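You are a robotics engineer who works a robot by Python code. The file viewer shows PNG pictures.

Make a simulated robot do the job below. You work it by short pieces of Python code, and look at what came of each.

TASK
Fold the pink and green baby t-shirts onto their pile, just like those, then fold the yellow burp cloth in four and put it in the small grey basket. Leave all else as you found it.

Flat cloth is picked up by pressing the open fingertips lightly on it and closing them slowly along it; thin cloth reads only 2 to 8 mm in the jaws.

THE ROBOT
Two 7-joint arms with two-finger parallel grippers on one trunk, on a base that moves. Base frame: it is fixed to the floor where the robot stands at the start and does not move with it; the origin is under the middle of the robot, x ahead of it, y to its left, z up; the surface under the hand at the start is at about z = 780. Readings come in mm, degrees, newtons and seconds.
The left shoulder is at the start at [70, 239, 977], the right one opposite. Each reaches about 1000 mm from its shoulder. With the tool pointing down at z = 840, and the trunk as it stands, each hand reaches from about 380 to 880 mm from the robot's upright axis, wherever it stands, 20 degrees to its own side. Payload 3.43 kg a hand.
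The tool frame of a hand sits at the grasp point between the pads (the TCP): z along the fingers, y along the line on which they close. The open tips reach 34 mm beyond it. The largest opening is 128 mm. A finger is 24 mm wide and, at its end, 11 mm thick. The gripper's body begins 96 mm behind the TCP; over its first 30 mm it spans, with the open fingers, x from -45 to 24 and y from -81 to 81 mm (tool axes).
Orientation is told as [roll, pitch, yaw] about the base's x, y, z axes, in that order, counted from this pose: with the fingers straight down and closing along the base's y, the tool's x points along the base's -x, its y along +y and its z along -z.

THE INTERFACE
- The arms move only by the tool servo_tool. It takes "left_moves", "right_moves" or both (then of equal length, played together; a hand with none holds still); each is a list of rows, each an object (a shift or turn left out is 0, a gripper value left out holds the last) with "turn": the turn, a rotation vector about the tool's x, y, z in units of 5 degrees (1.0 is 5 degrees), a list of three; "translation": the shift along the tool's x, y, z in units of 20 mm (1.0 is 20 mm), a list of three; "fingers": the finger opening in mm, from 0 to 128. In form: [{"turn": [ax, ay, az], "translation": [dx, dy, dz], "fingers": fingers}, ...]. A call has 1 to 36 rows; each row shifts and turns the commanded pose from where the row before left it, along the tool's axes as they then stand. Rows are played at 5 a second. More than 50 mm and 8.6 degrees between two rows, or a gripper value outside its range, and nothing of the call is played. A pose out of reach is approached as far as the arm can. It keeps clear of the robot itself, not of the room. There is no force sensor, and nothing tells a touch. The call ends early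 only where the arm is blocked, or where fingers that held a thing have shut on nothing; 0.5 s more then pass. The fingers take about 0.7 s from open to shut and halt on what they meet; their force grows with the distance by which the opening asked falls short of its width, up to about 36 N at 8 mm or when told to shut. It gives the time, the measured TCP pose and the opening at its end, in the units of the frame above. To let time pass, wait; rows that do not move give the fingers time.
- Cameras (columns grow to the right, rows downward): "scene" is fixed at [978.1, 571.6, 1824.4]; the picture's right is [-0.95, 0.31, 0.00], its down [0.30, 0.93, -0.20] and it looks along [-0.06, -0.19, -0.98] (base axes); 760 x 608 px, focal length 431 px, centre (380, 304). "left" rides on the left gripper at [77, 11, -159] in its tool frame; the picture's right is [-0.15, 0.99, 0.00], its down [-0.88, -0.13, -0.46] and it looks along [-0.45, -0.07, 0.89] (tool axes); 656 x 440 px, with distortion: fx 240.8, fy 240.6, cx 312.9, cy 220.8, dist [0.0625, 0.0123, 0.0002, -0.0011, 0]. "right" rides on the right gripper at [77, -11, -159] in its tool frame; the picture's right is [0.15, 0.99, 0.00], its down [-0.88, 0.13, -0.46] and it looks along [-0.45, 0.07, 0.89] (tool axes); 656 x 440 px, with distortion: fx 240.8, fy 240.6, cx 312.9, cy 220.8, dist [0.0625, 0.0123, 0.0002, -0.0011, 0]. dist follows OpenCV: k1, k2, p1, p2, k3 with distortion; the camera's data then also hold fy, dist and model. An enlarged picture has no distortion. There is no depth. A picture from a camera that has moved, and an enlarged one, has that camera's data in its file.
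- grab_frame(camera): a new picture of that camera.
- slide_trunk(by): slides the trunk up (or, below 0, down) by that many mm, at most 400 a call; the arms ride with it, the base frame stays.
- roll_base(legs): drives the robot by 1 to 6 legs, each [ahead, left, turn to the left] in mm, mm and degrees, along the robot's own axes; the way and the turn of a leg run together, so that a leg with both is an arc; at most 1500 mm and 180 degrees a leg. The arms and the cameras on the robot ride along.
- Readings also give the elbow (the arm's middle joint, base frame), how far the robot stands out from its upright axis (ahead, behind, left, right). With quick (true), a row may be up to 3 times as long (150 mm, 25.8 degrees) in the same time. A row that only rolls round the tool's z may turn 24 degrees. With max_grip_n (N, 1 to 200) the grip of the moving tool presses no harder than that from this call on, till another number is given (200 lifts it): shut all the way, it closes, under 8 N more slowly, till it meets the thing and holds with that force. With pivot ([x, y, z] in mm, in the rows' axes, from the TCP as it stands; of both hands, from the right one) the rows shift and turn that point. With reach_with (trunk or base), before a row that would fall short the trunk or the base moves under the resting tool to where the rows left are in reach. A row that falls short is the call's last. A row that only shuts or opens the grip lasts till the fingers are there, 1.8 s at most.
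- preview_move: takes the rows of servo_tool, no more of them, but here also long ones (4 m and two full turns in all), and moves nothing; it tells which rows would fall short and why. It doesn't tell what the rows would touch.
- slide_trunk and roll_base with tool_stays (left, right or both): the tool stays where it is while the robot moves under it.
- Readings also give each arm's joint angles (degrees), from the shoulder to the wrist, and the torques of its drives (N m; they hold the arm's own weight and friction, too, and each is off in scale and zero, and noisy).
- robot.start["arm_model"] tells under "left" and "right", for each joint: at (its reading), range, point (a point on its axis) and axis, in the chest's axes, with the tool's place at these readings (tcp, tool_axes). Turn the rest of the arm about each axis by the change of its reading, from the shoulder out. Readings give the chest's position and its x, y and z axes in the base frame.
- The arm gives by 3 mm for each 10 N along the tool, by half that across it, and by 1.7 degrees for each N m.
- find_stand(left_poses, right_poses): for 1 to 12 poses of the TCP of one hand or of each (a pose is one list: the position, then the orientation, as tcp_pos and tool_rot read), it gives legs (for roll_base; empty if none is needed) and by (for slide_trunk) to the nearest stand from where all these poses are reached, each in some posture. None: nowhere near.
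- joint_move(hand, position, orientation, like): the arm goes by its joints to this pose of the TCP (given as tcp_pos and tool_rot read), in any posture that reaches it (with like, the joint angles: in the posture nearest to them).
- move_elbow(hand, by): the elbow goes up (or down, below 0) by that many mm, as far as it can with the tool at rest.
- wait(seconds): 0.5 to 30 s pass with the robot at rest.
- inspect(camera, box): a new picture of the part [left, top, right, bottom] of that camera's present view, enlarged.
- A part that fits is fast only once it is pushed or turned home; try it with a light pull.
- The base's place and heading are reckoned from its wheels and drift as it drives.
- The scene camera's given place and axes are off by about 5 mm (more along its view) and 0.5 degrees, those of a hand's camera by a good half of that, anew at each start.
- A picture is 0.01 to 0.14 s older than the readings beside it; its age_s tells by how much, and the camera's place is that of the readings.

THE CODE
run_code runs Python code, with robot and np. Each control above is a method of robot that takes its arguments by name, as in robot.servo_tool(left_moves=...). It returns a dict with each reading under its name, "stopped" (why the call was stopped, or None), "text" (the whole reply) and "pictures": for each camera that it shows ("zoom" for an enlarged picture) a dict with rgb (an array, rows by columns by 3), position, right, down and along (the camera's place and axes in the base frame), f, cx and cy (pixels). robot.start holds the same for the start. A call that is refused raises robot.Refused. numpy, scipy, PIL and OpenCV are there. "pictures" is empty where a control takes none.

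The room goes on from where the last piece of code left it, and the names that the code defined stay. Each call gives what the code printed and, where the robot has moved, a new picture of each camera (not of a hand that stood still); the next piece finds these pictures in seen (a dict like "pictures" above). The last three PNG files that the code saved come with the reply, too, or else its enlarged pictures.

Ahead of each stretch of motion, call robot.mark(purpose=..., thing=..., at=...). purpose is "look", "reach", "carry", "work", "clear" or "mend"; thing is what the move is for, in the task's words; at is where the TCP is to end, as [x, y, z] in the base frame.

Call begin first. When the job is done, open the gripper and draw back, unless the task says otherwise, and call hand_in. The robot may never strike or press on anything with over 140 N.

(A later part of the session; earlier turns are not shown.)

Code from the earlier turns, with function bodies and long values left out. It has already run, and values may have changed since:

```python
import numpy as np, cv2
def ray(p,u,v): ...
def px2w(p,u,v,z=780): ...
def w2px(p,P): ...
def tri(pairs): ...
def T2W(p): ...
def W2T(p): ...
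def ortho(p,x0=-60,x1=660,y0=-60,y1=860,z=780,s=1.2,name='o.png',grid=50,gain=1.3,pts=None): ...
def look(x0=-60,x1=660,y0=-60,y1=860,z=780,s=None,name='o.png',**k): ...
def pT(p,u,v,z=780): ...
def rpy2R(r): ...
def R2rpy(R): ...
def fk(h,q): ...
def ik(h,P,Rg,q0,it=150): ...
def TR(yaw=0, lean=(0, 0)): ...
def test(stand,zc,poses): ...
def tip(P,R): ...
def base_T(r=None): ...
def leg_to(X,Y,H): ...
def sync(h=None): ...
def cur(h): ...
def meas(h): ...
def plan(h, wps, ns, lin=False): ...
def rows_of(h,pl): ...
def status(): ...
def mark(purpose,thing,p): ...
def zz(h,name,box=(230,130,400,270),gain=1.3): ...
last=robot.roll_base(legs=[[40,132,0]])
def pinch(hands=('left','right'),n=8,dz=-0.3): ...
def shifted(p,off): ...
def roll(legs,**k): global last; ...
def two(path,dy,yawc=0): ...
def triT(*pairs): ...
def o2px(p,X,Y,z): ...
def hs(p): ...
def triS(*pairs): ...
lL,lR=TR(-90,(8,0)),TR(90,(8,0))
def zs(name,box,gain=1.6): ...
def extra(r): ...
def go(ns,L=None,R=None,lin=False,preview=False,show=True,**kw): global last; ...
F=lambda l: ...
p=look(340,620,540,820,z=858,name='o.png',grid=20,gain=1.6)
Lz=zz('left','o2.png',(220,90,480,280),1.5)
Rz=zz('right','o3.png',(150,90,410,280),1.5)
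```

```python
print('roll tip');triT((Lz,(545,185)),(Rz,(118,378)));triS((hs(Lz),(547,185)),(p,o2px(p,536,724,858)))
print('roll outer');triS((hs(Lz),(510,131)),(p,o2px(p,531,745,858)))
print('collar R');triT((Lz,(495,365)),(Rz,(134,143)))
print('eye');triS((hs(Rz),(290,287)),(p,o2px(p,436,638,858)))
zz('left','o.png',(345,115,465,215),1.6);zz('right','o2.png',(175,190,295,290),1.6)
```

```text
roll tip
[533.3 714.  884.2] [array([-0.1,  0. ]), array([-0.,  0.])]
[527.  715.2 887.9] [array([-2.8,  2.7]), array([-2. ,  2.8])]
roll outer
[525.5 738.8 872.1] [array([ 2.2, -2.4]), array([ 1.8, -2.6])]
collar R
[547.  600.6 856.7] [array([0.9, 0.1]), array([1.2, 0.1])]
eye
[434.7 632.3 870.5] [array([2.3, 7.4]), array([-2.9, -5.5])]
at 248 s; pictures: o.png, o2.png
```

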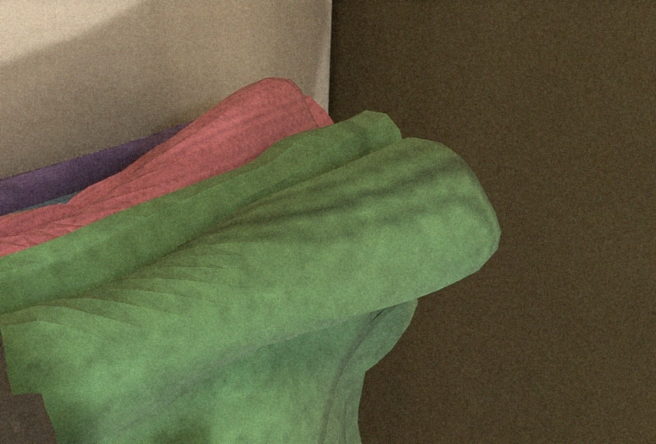

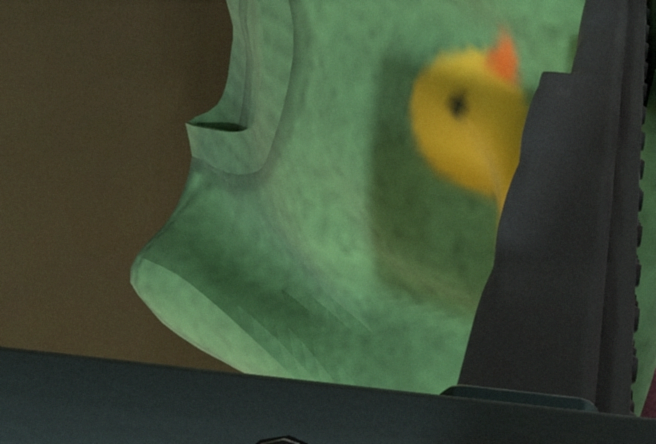

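```python
mark('clear','green baby t-shirt',[376,604,890])
go([3,4],L=[([392,721.5,859],None,26),([375,723,890],None,36)],R=[([392,604.5,859],None,26),([375,603,890],None,36)])
mark('work','green baby t-shirt',[488,724,853])
go([6,5,7],L=[([440,772,905],TR(-90,(20,0)),36),([488,778,858],lL,36),([488,724,853],lL,36)],R=[([440,565,905],TR(90,(20,0)),36),([490,553,860],lR,36),([490,570,855],lR,36)])
p=look(340,620,540,820,z=858,name='o.png',grid=20,gain=1.6)
Lz=zz('left','o2.png',(150,110,480,310),1.5);Rz=zz('right','o3.png',(150,110,480,310),1.5)
```

```text
left tip [374.5 722.9 889.7] dev [-0.5 -0.1 -0.3] ang0.2 w 36.8 q [96, 26, -107, 104, 58, -70, -2] elb [ 123. 1039. 1208.]
right tip [374.6 604.  890. ] dev [-0.4  1.  -0. ] ang0.3 w 36.4 q [79, 20, -84, 100, -131, 88, 168] elb [ 131.  285. 1105.]
t 249.8 stopped None chest z 1177.7
left tip [488.2 723.6 853.1] dev [ 0.2 -0.4  0.1] ang0.2 w 35.6 q [89, 7, -99, 42, 91, -76, -54] elb [ 155.  897. 1164.]
right tip [490.3 570.7 855. ] dev [0.3 0.7 0. ] ang0.2 w 33.6 q [83, 3, -79, 38, -108, 84, 125] elb [ 150.  411. 1129.]
t 254.8 stopped None chest z 1178.0
at 256 s; pictures: scene, right, left, o.png, o2.png, o3.png
```

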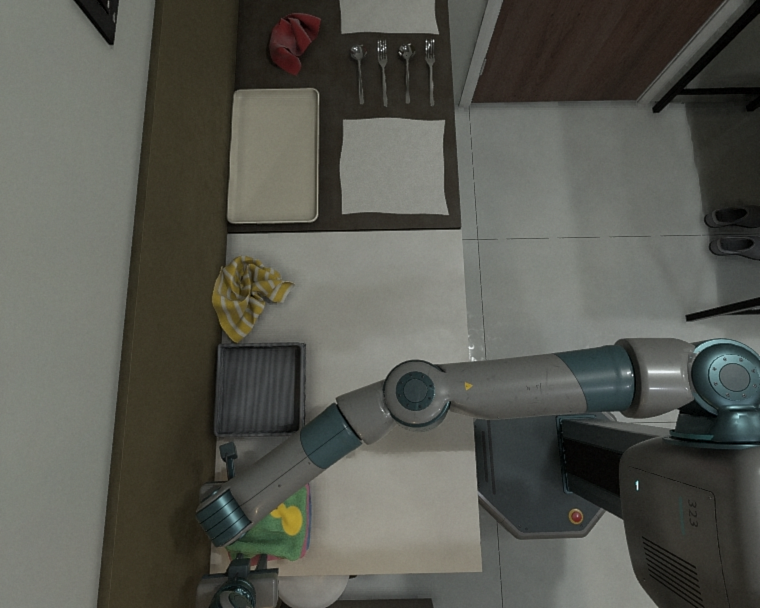

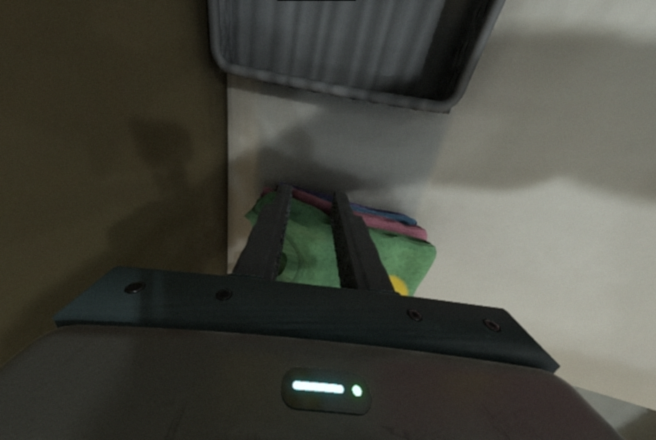

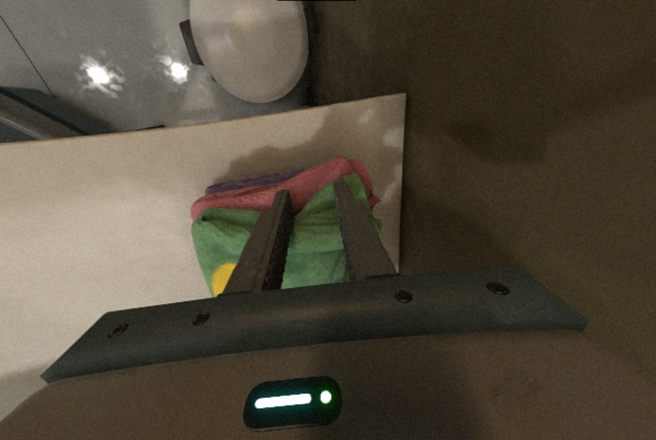

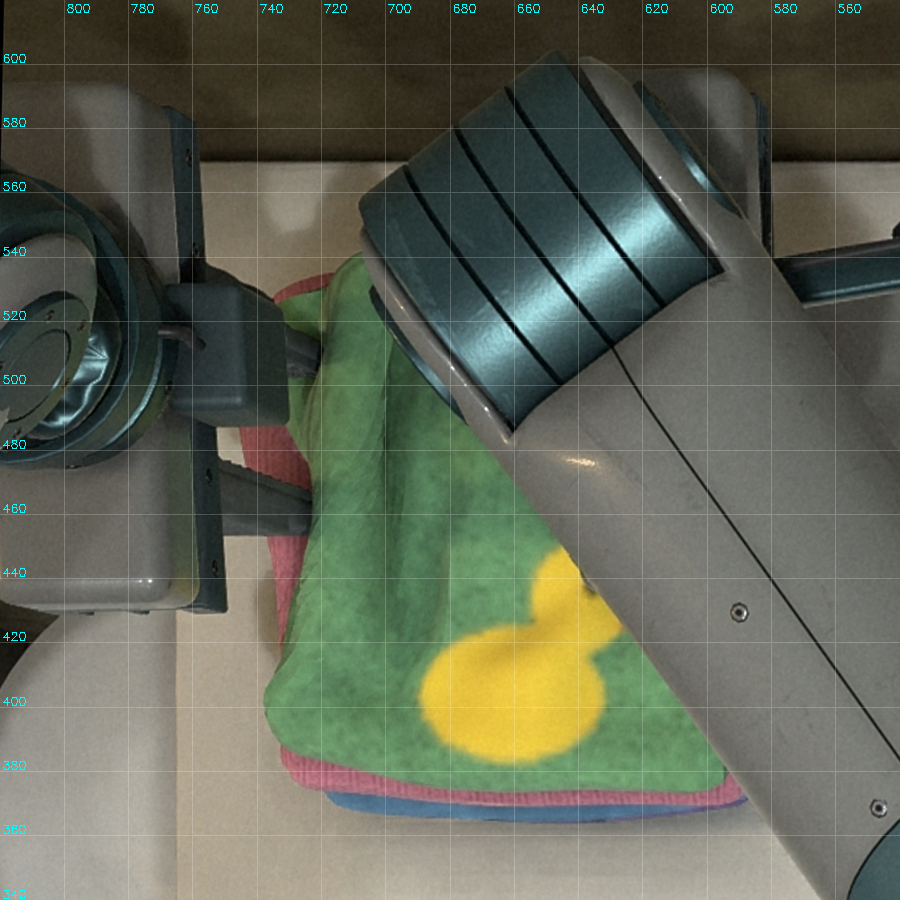

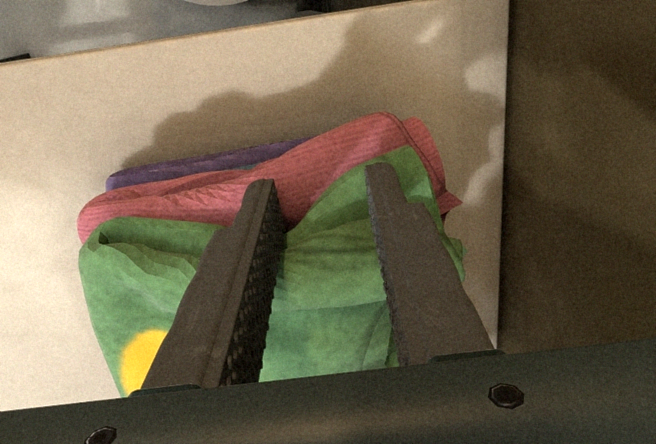

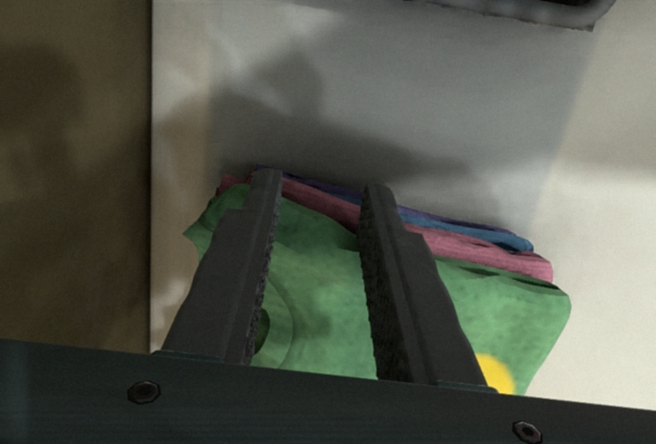

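```python
mark('work','green baby t-shirt',[490,740,905])
go([3,6],L=[([488,748,858],None,None),([490,745,905],None,None)],R=[([486,550,862],None,None),([380,470,930],TR(90,(10,0)),None)])
p=look(340,620,540,820,z=858,name='o.png',grid=20,gain=1.6)
Lz=zz('left','o2.png',(150,110,480,310),1.5)
```

```text
left tip [489.4 745.4 904.6] dev [-0.6  0.4 -0.4] ang0.2 w 35.6 q [93, 10, -99, 45, 93, -80, -54] elb [ 152.  918. 1195.]
right tip [379.6 470.7 930.1] dev [-0.4  0.7  0.1] ang0.3 w 36.4 q [84, 29, -76, 86, -105, 95, 145] elb [ 112.  222. 1143.]
t 259.7 stopped None chest z 1178.5
at 260 s; pictures: scene, right, left, o.png, o2.png
```

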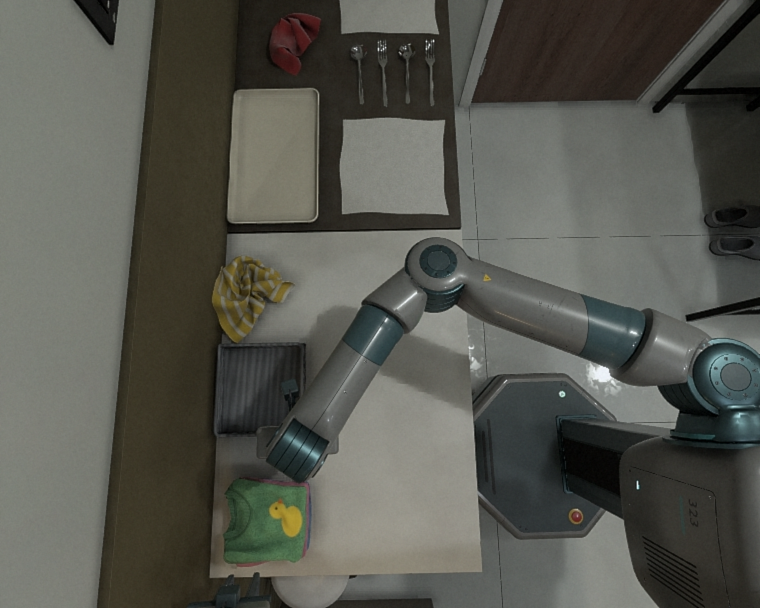

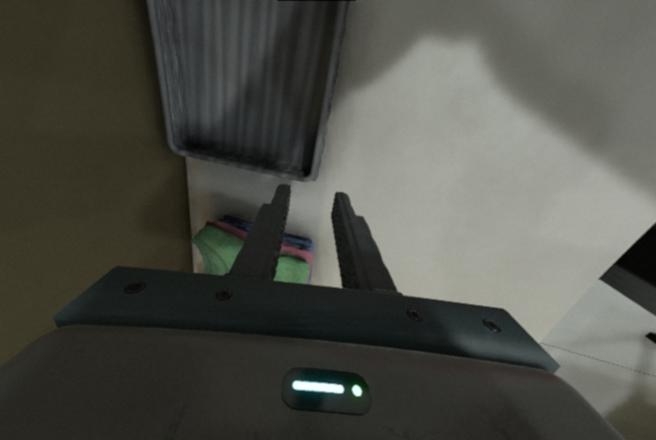

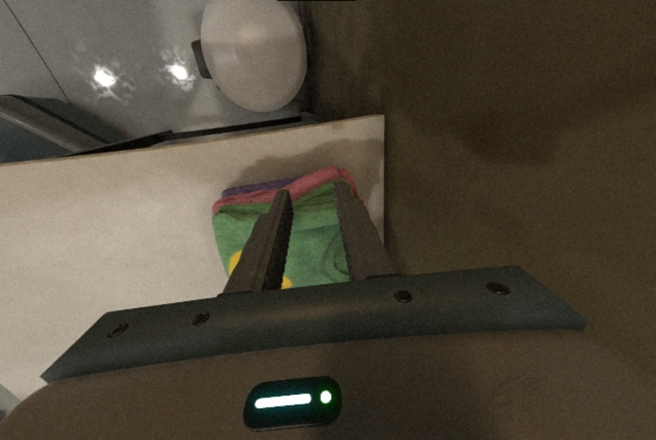

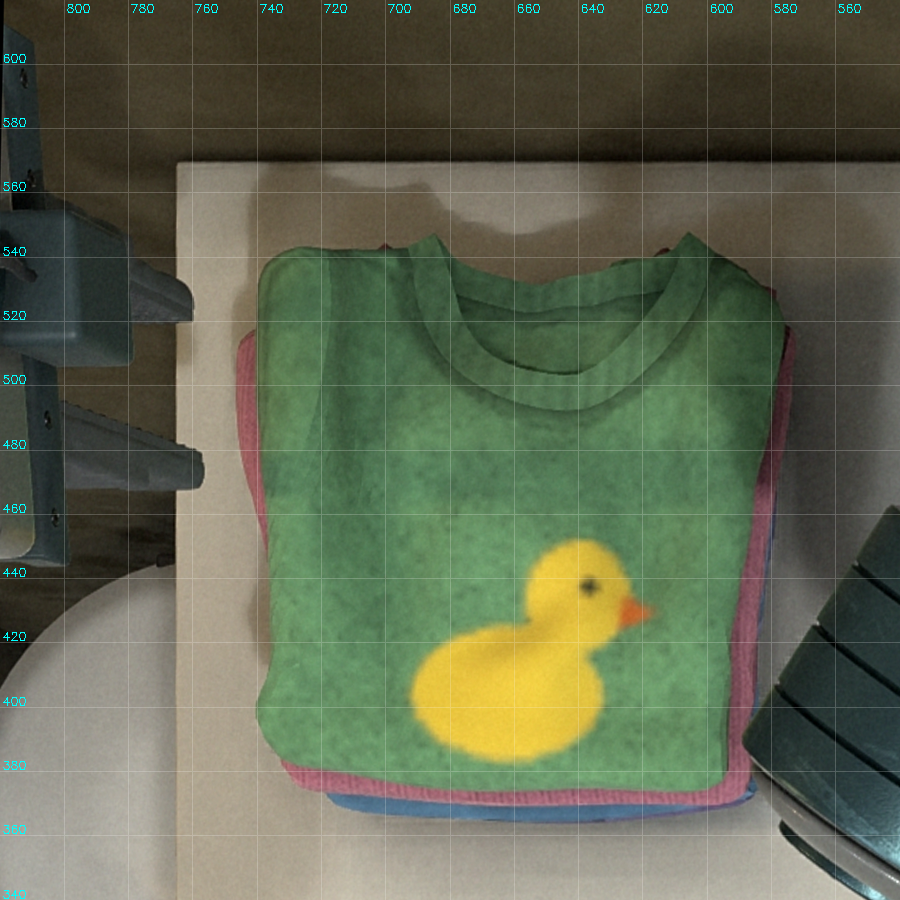

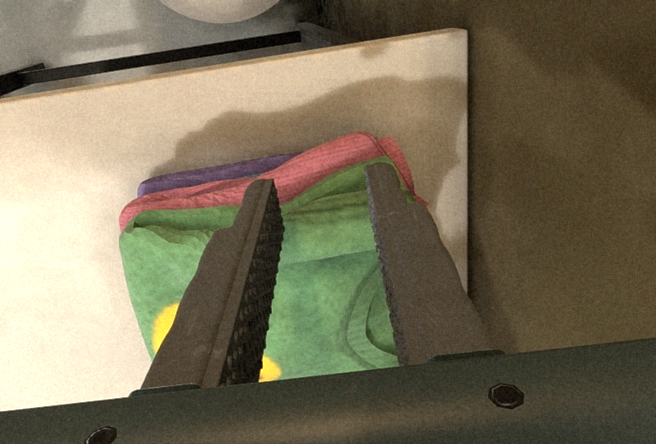

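```python
mark('work','green baby t-shirt',[493,722,853])
l3=TR(-90,(3,0))
go([4,7],L=[([493,708,897],l3,None),([493,722,853],l3,None)])
Lz=zz('left','o2.png',(150,110,480,310),1.5)
p=look(340,620,540,820,z=858,name='o.png',grid=20,gain=1.6)
```

```text
left tip [495.4 721.  852.9] dev [ 2.4 -1.  -0.1] ang0.1 w 35.6 q [87, -5, -96, 14, 93, -82, -71] elb [ 148.  806. 1151.]
right tip [379.7 470.6 929.9] dev [-0.3  0.6 -0.1] ang0.2 w 36.4 q [84, 29, -76, 86, -105, 95, 145] elb [ 112.  222. 1143.]
t 262.5 stopped None chest z 1177.9
at 263 s; pictures: scene, left, o2.png, o.png
```

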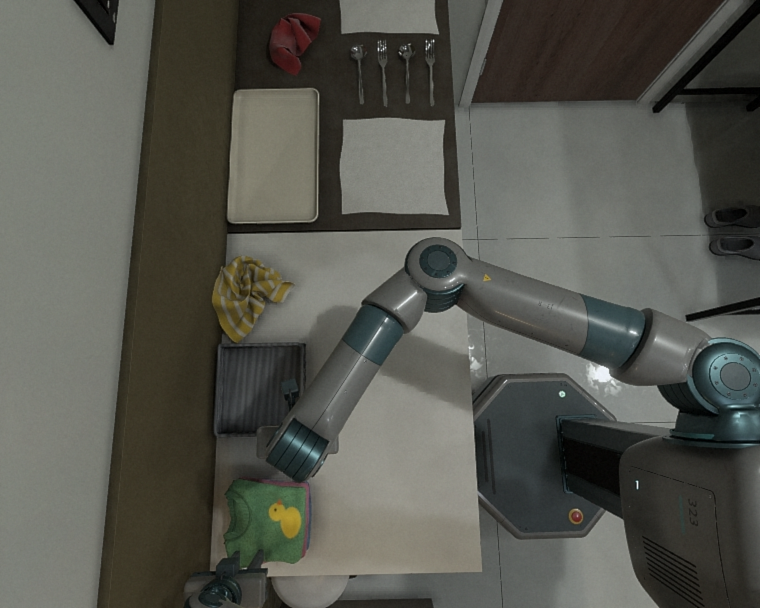

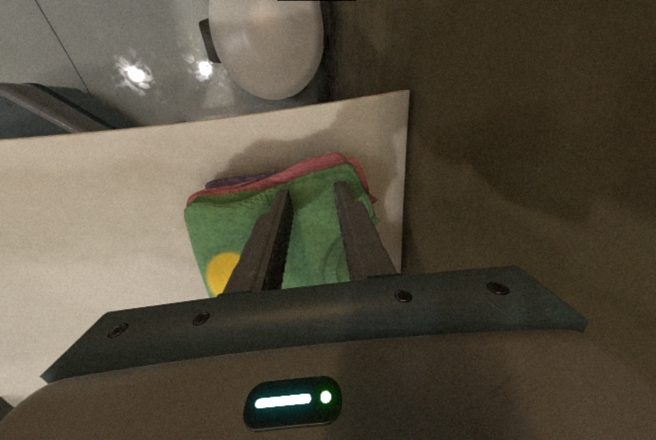

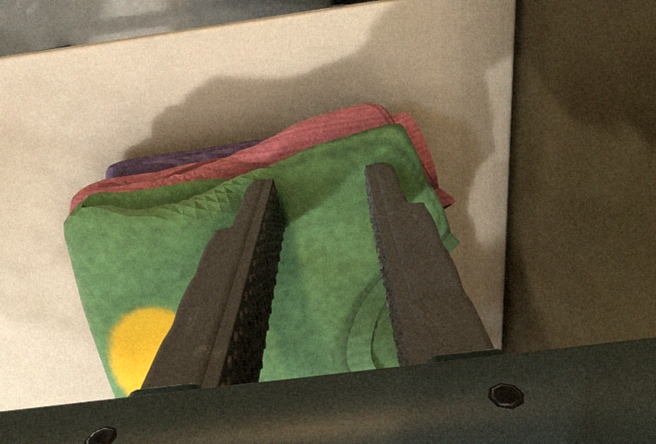

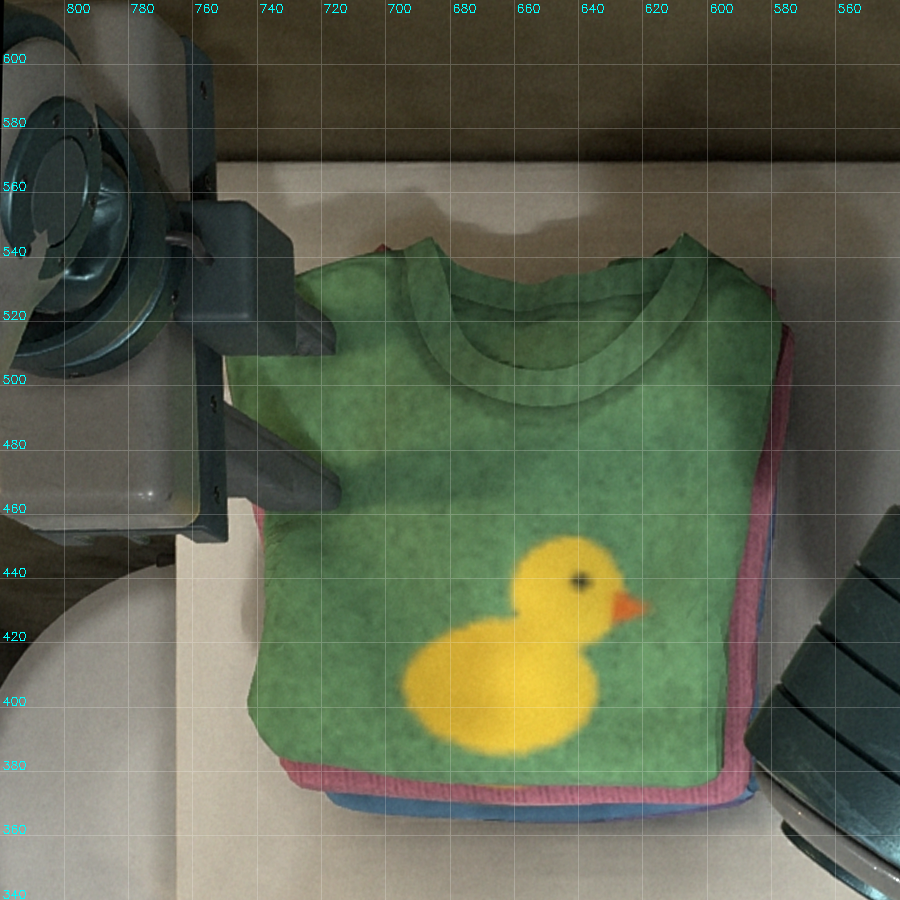

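```python
go([3],L=[([491,725,843],None,None)])
mark('clear','green baby t-shirt',[390,770,930])
go([4,6],L=[([488,726,885],TR(-90,(6,0)),None),([385,765,935],TR(-90,(10,0)),None)])
p=look(340,620,540,820,z=858,name='o.png',grid=20,gain=1.6)
Lz=zz('left','o2.png',(270,130,480,290),1.5)
```

```text
left tip [492.7 724.3 842.7] dev [ 1.7 -0.7 -0.3] ang0.1 w 35.6 q [86, -2, -96, 20, 93, -82, -67] elb [ 151.  829. 1147.]
right tip [379.6 470.5 929.9] dev [-0.4  0.5 -0.1] ang0.2 w 36.4 q [84, 29, -76, 86, -105, 95, 144] elb [ 112.  222. 1143.]
t 263.7 stopped None chest z 1177.9
left tip [385.  765.4 934.6] dev [ 0.   0.4 -0.4] ang0.3 w 35.6 q [96, 26, -97, 84, 88, -81, -32] elb [ 123. 1037. 1220.]
right tip [379.7 471.3 930. ] dev [-0.3  1.3  0. ] ang0.3 w 36.4 q [84, 29, -76, 86, -105, 95, 144] elb [ 112.  222. 1143.]
t 267.1 stopped None chest z 1178.0
at 267 s; pictures: scene, left, o.png, o2.png
```

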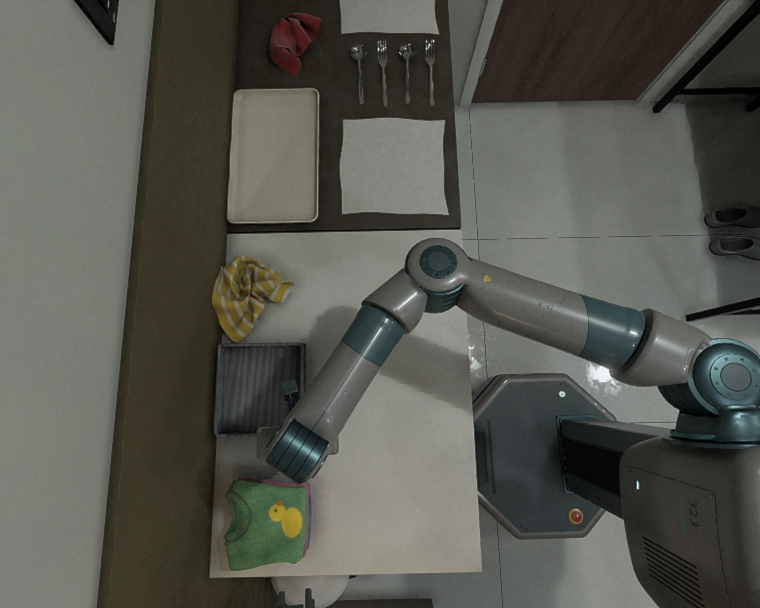

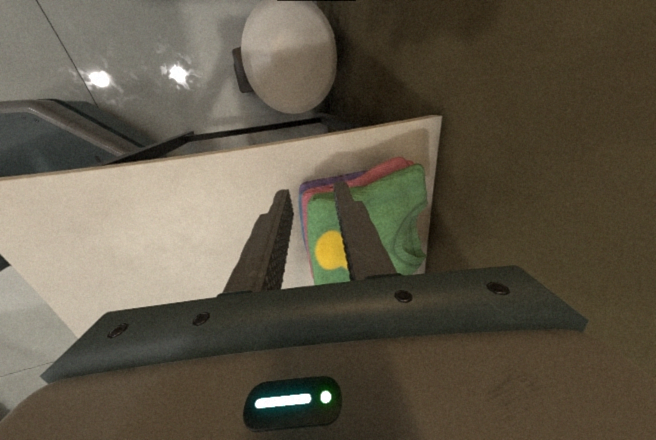

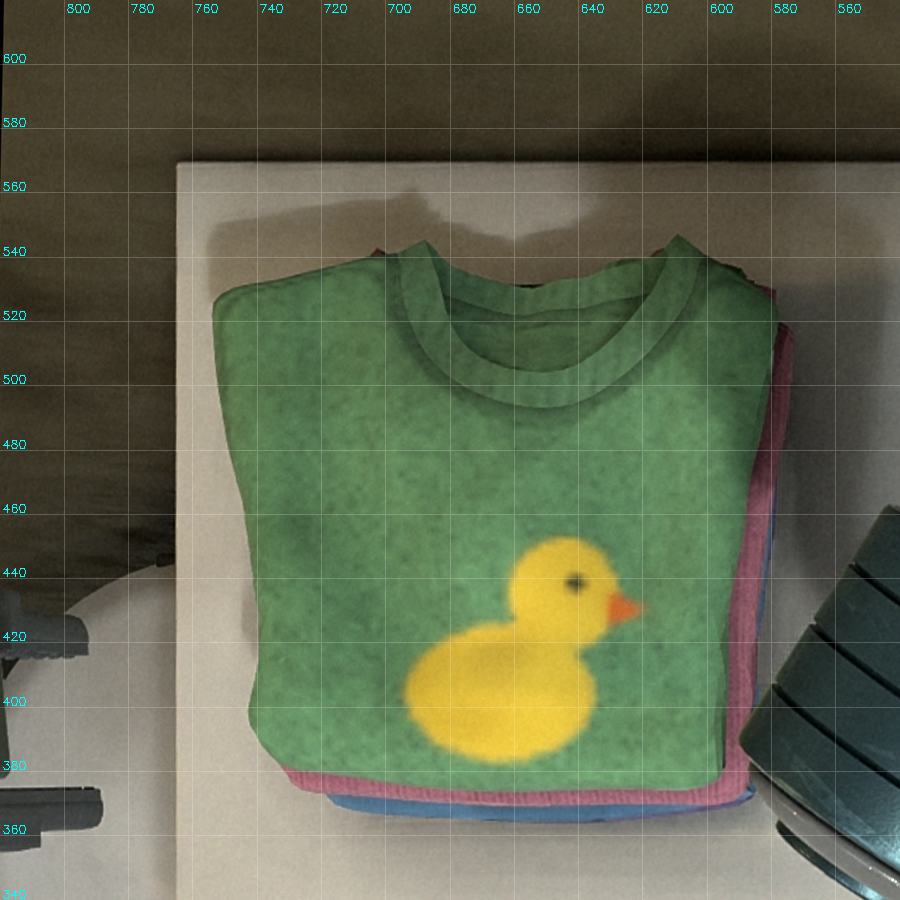

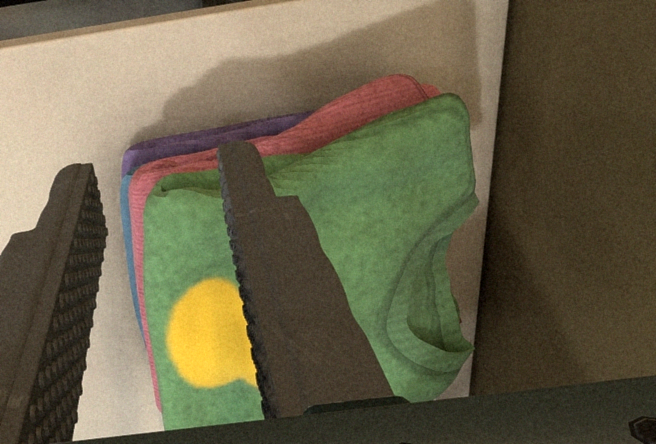

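```python
mark('work','green baby t-shirt',[495,732,851])
go([6,3,7],L=[([480,785,885],lL,None),([495,778,853],lL,None),([495,732,851],lL,None)],R=[([470,540,890],lR,None),([495,555,856],lR,None),([495,573,853],lR,None)])
mark('clear','green baby t-shirt',[385,765,930])
go([4,7],L=[([493,772,856],None,None),([385,765,930],TR(-90,(10,0)),None)],R=[([493,550,858],None,None),([380,470,930],TR(90,(10,0)),None)])
p=look(340,620,540,820,z=858,name='o.png',grid=20,gain=1.6)
Lz=zz('left','o2.png',(270,130,480,290),1.5)
```

```text
left tip [494.8 731.8 850.7] dev [-0.2 -0.2 -0.3] ang0.1 w 35.6 q [87, 6, -95, 40, 88, -77, -56] elb [ 154.  895. 1155.]
right tip [497.  574.4 852.3] dev [ 2.   1.4 -0.7] ang0.4 w 33.6 q [83, 0, -79, 32, -108, 83, 122] elb [ 149.  434. 1133.]
t 272.6 stopped None chest z 1178.5
left tip [384.6 764.6 929.8] dev [-0.4 -0.4 -0.2] ang0.2 w 35.6 q [96, 26, -97, 83, 87, -81, -32] elb [ 125. 1035. 1218.]
right tip [380.2 471.4 930.2] dev [0.2 1.4 0.2] ang0.3 w 36.8 q [84, 28, -76, 85, -105, 95, 144] elb [ 113.  223. 1144.]
t 276.1 stopped None chest z 1179.0
at 276 s; pictures: scene, left, o.png, o2.png
```

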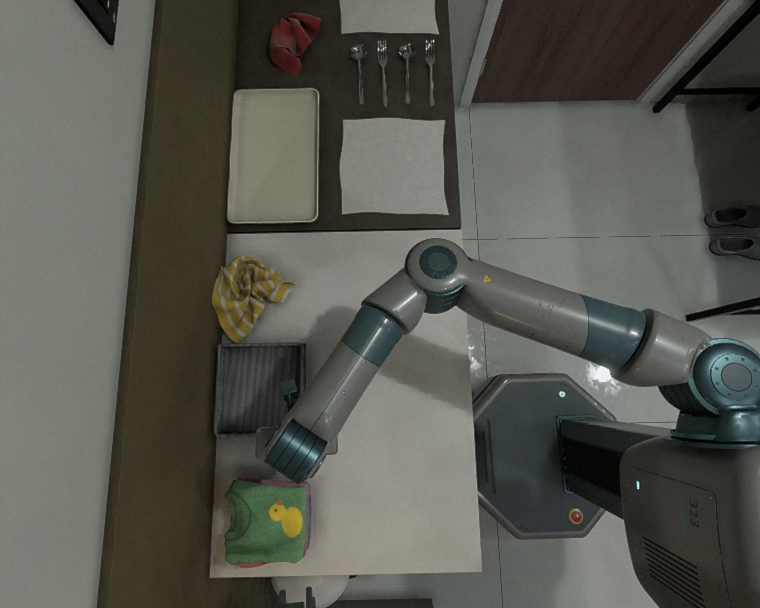

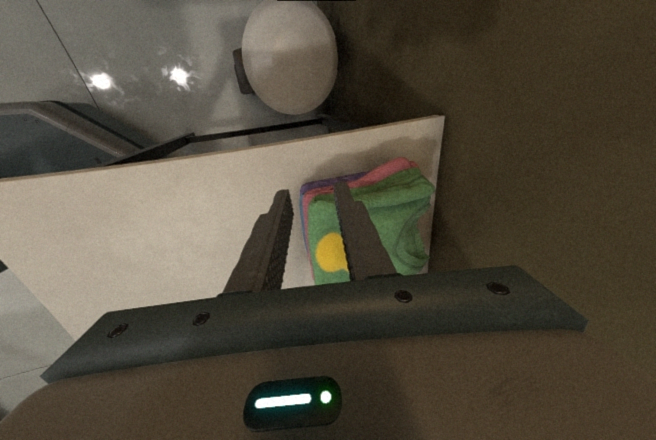

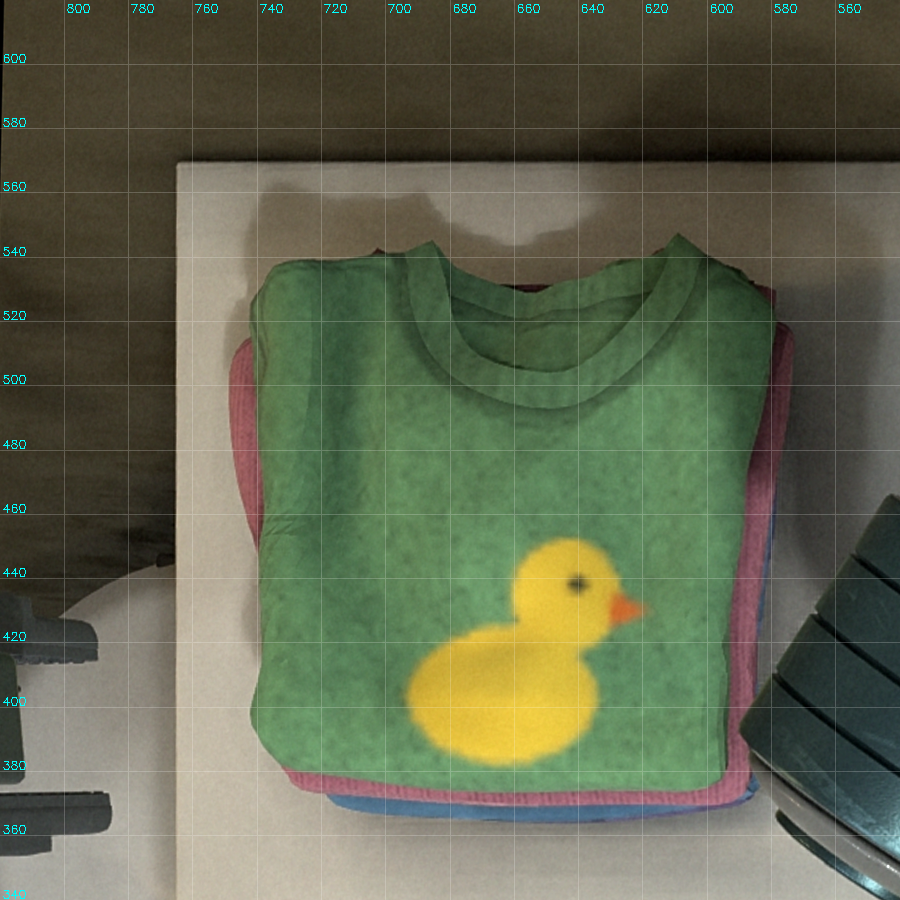

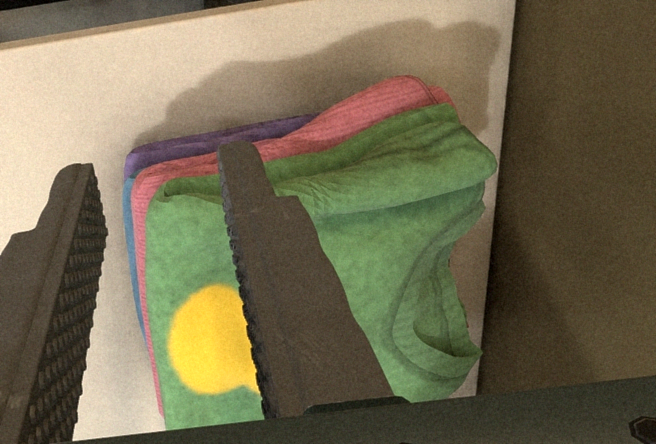

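```python
triS((hs(Lz),(495,168)),(p,o2px(p,538,726,858)))
mark('mend','green baby t-shirt',[492,722,843])
l4=TR(-90,(4,0))
go([7,7],L=[([492,727,900],l4,None),([492,720,842],l4,None)])
mark('clear','green baby t-shirt',[385,740,935])
go([4,6],L=[([490,720,885],TR(-90,(6,0)),None),([380,745,940],TR(-90,(10,0)),None)])
p=look(340,620,540,820,z=858,name='o.png',grid=20,gain=1.6)
Lz=zz('left','o2.png',(270,110,480,270),1.5)
```

```text
[534.3 721.6 873. ] [array([-3.4,  1.3]), array([-2.7,  1.5])]
left tip [493.8 718.7 842.8] dev [ 1.8 -1.3  0.8] ang0.3 w 35.6 q [86, -2, -93, 22, 89, -81, -66] elb [ 151.  833. 1146.]
right tip [380.  470.8 930.3] dev [0.  0.8 0.3] ang0.3 w 36.8 q [84, 29, -76, 85, -105, 95, 144] elb [ 113.  223. 1144.]
t 279.2 stopped None chest z 1179.1
left tip [379.2 744.4 939.7] dev [-0.8 -0.6 -0.3] ang0.2 w 35.6 q [97, 24, -97, 84, 88, -81, -30] elb [ 128. 1024. 1226.]
right tip [380.3 471.4 930.1] dev [0.3 1.4 0.1] ang0.4 w 36.8 q [84, 28, -76, 85, -105, 95, 144] elb [ 113.  223. 1144.]
t 281.9 stopped None chest z 1178.9
at 282 s; pictures: scene, left, o.png, o2.png
```

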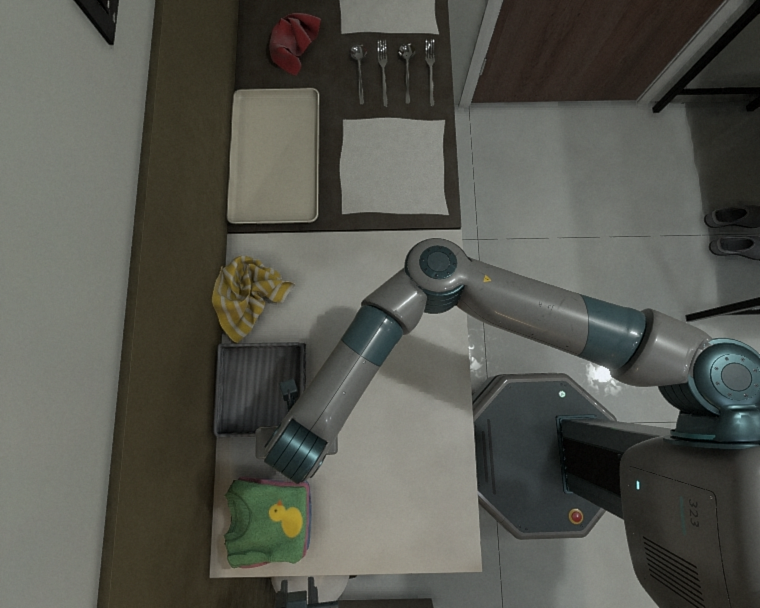

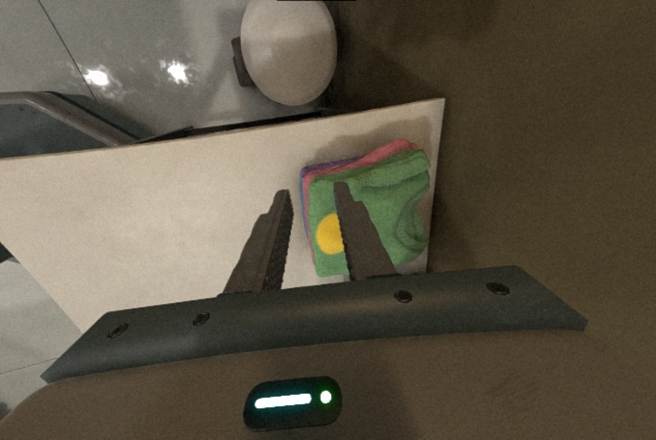

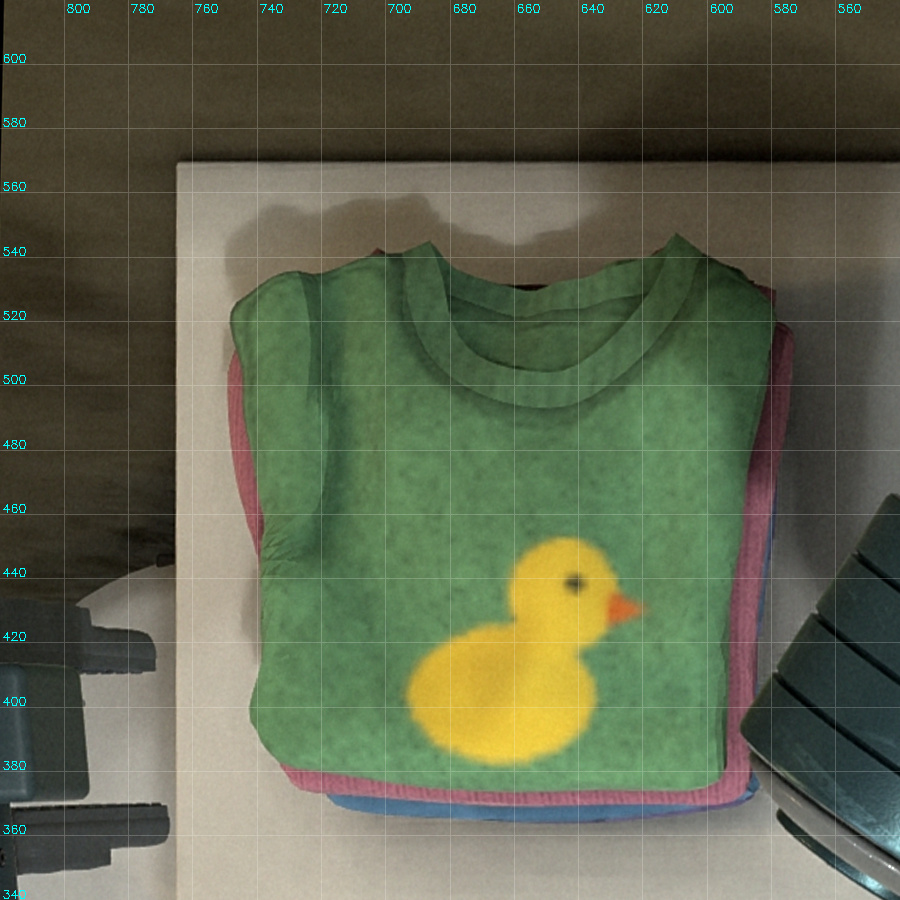

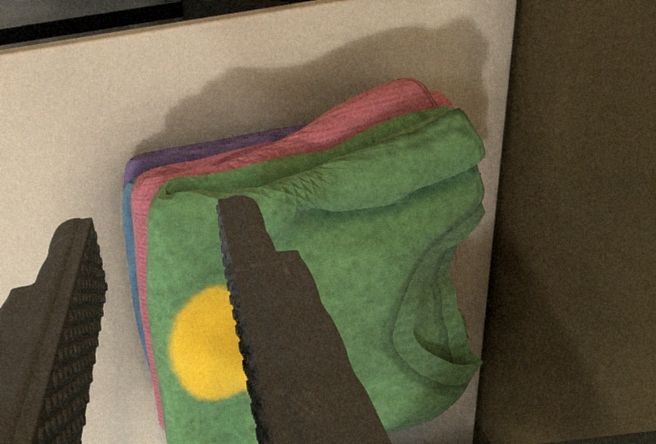

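```python
triS((hs(Lz),(484,155)),(p,o2px(p,535,728,858)))
mark('reach','yellow burp cloth',[380,345,940])
roll([[0,-400,0]]);status()
Ys=look(390,660,20,320,z=800,name='o.png',grid=20,gain=1.7)
Yl=zz('left','o2.png',(350,150,560,300),1.6);Yr=zz('right','o3.png',(100,130,310,290),1.8)
```

```text
[533.3 725.7 866.2] [array([-2.6,  1.2]), array([-2. ,  1.2])]
base [-3.528e+02  2.374e+02 -3.000e-01]
left tip [374.9 340.5 939.4] dev [0. 0. 0.] ang0.0 w 35.6 q [97, 24, -97, 84, 88, -81, -30] elb [ 124.  618. 1226.]
right tip [375.1  66.8 930.6] dev [0. 0. 0.] ang0.0 w 36.8 q [84, 28, -76, 85, -105, 95, 144] elb [ 107. -182. 1144.]
t 284.6 stopped None chest z 1178.9
at 285 s; pictures: scene, right, left, o.png, o2.png, o3.png
```

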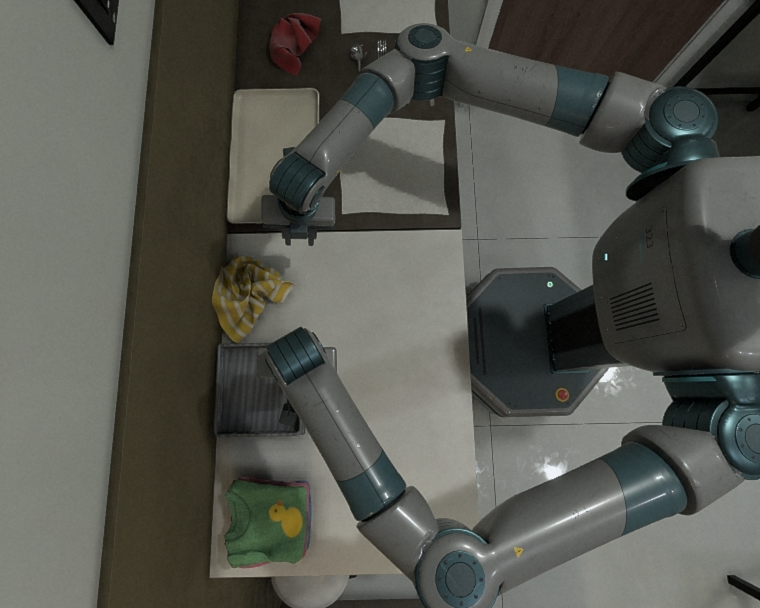

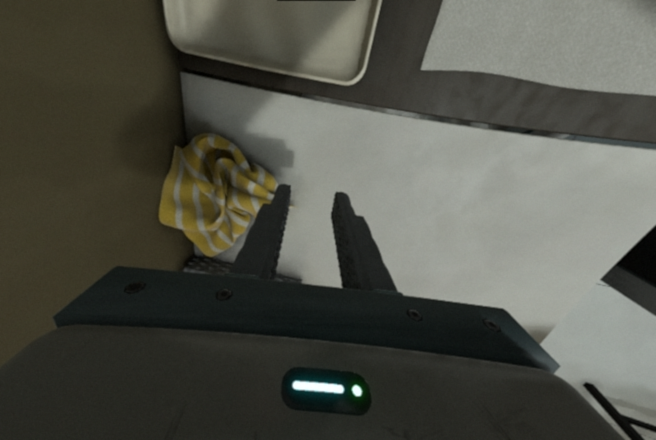

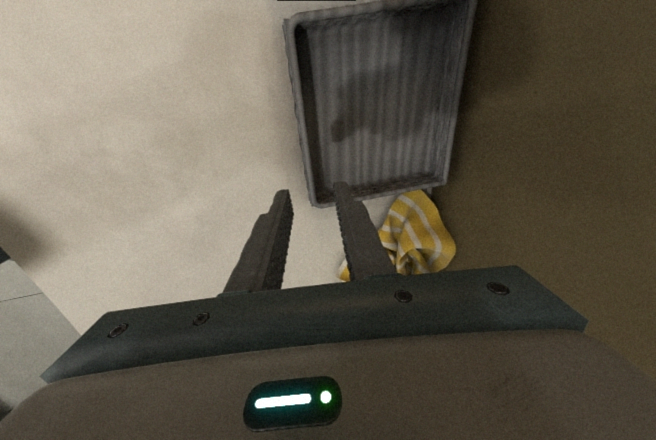

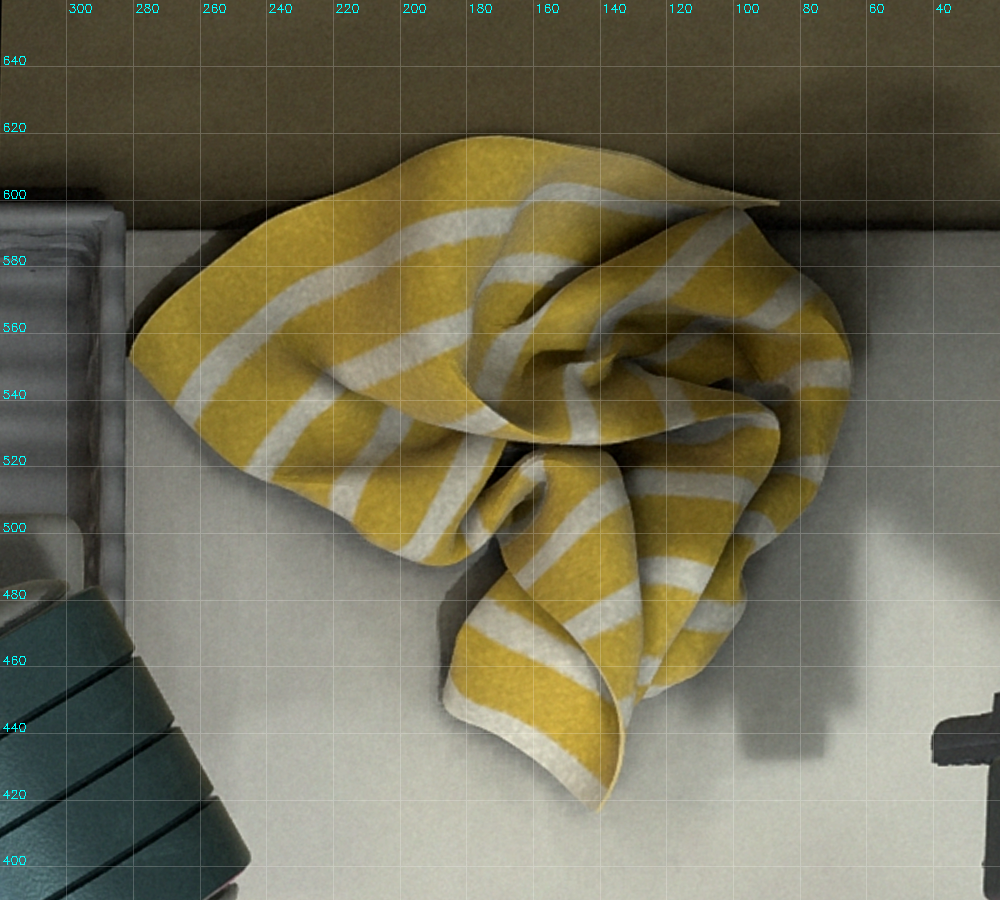

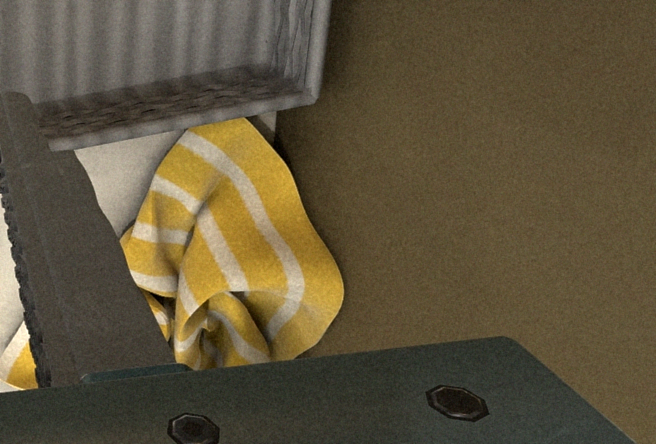

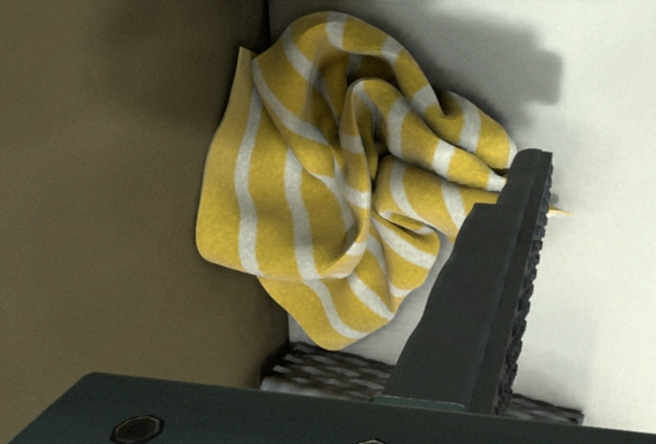

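```python
print('C1');triS((hs(Yr),(335,349)),(Ys,o2px(Ys,553,281,800)))
print('C2');triS((hs(Yr),(241,47)),(Ys,o2px(Ys,599,86,800)))
print('C3');triS((hs(Yr),(571,213)),(Ys,o2px(Ys,417,140,800)))
print('peak');triS((hs(Yr),(198,245)),(Ys,o2px(Ys,619,170,800)),(hs(Yl),(343,285)))
Bl=zz('left','o2.png',(260,0,500,220),1.6)
Yr2=zz('right','o3.png',(230,160,320,240),1.8)
```

```text
C1
[561.3 278.2 778.5] [array([1.9, 0.5]), array([-2.3, -0.7])]
C2
[602.3  83.2 789.3] [array([-1.4, -0.7]), array([1.4, 0.9])]
C3
[415.  138.5 793.5] [array([-5.8, -0.5]), array([6.6, 0.1])]
peak
[598.2 177.  844.3] [array([-2.,  1.]), array([ 7.5, -6.2]), array([ 4.7, -5.4])]
at 285 s; pictures: o2.png, o3.png
```

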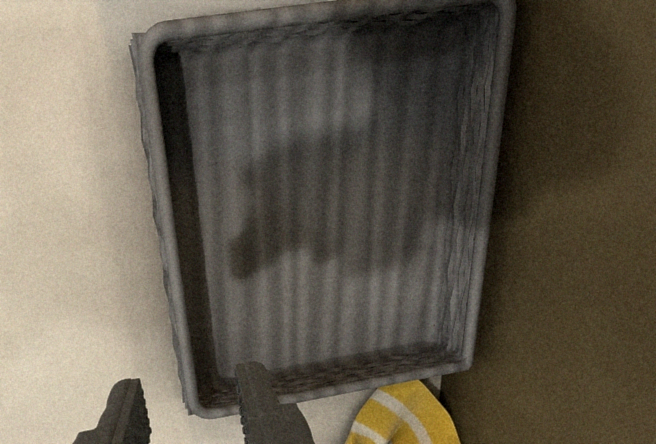

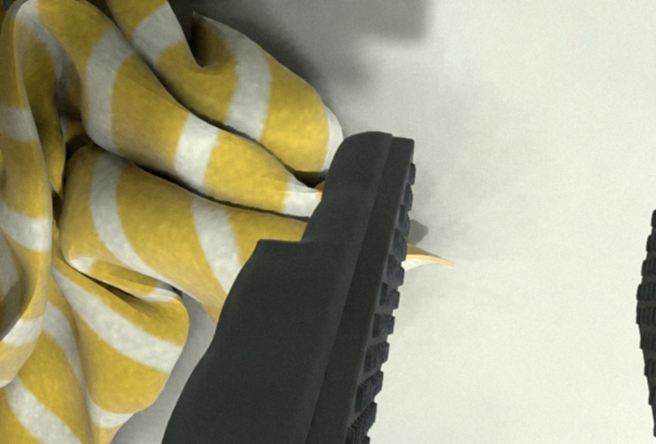

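```python
g3=np.array([431,149,0.])
mark('reach','yellow burp cloth',[431,149,830])
go([6,5],R=[(g3+[-10,-15,880],TR(130,(3,0)),40),(g3+[0,0,835],TR(143),40)])
Yr=zz('right','o2.png',(200,90,430,280),1.8)
ortho(hs(Yr),380,500,90,210,z=790,s=6,name='o.png',grid=10,gain=1.7,pts=[g3])
```

```text
Traceback (most recent call last):
  File "code79", line 4, in <module>
    go([6,5],R=[(g3+[-10,-15,880],TR(130,(3,0)),40),(g3+[0,0,835],TR(143),40)])
    ~~^^^^^^^^^^^^^^^^^^^^^^^^^^^^^^^^^^^^^^^^^^^^^^^^^^^^^^^^^^^^^^^^^^^^^^^^^
  File "code58", line 13, in go
    assert kw.get('quick') or (mt<=50 and ma<=8.6),(mt,ma)
           ^^^^^^^^^^^^^^^^^^^^^^^^^^^^^^^^^^^^^^^
AssertionError: (np.float64(22.118457979221333), np.float64(8.961522201653882))
at 285 s; pictures: scene
```

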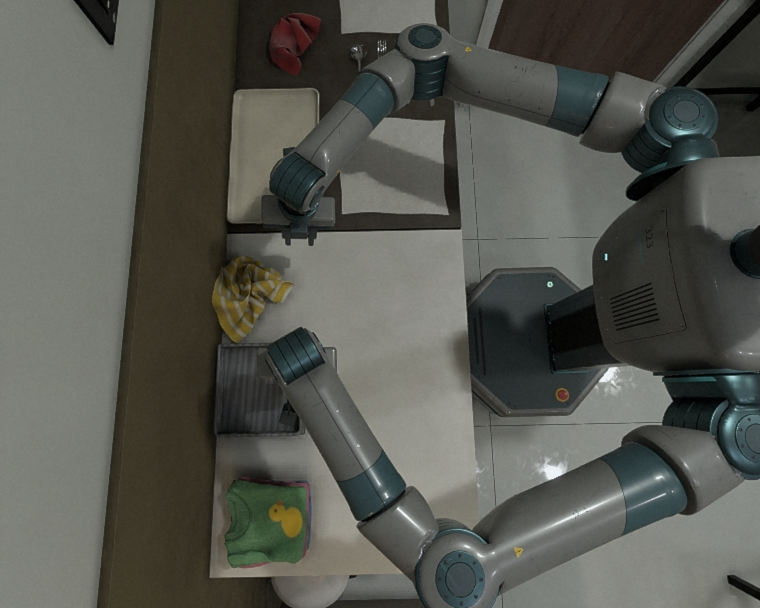

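```python
go([7,5],R=[(g3+[-10,-15,880],TR(128,(3,0)),40),(g3+[0,0,835],TR(143),40)])
Yr=zz('right','o2.png',(200,90,430,280),1.8)
ortho(hs(Yr),380,500,90,210,z=790,s=6,name='o.png',grid=10,gain=1.7,pts=[g3])
```

```text
left tip [375.2 339.2 939.5] dev [ 0.2 -1.3  0.1] ang0.1 w 35.6 q [97, 24, -97, 84, 88, -81, -30] elb [ 124.  618. 1226.]
right tip [431.1 148.  835. ] dev [ 0.1 -1.   0. ] ang0.4 w 39.6 q [81, 8, -82, 47, -101, 89, 76] elb [ 143.  -33. 1120.]
t 288.0 stopped None chest z 1178.9
at 288 s; pictures: scene, right, o2.png, o.png
```

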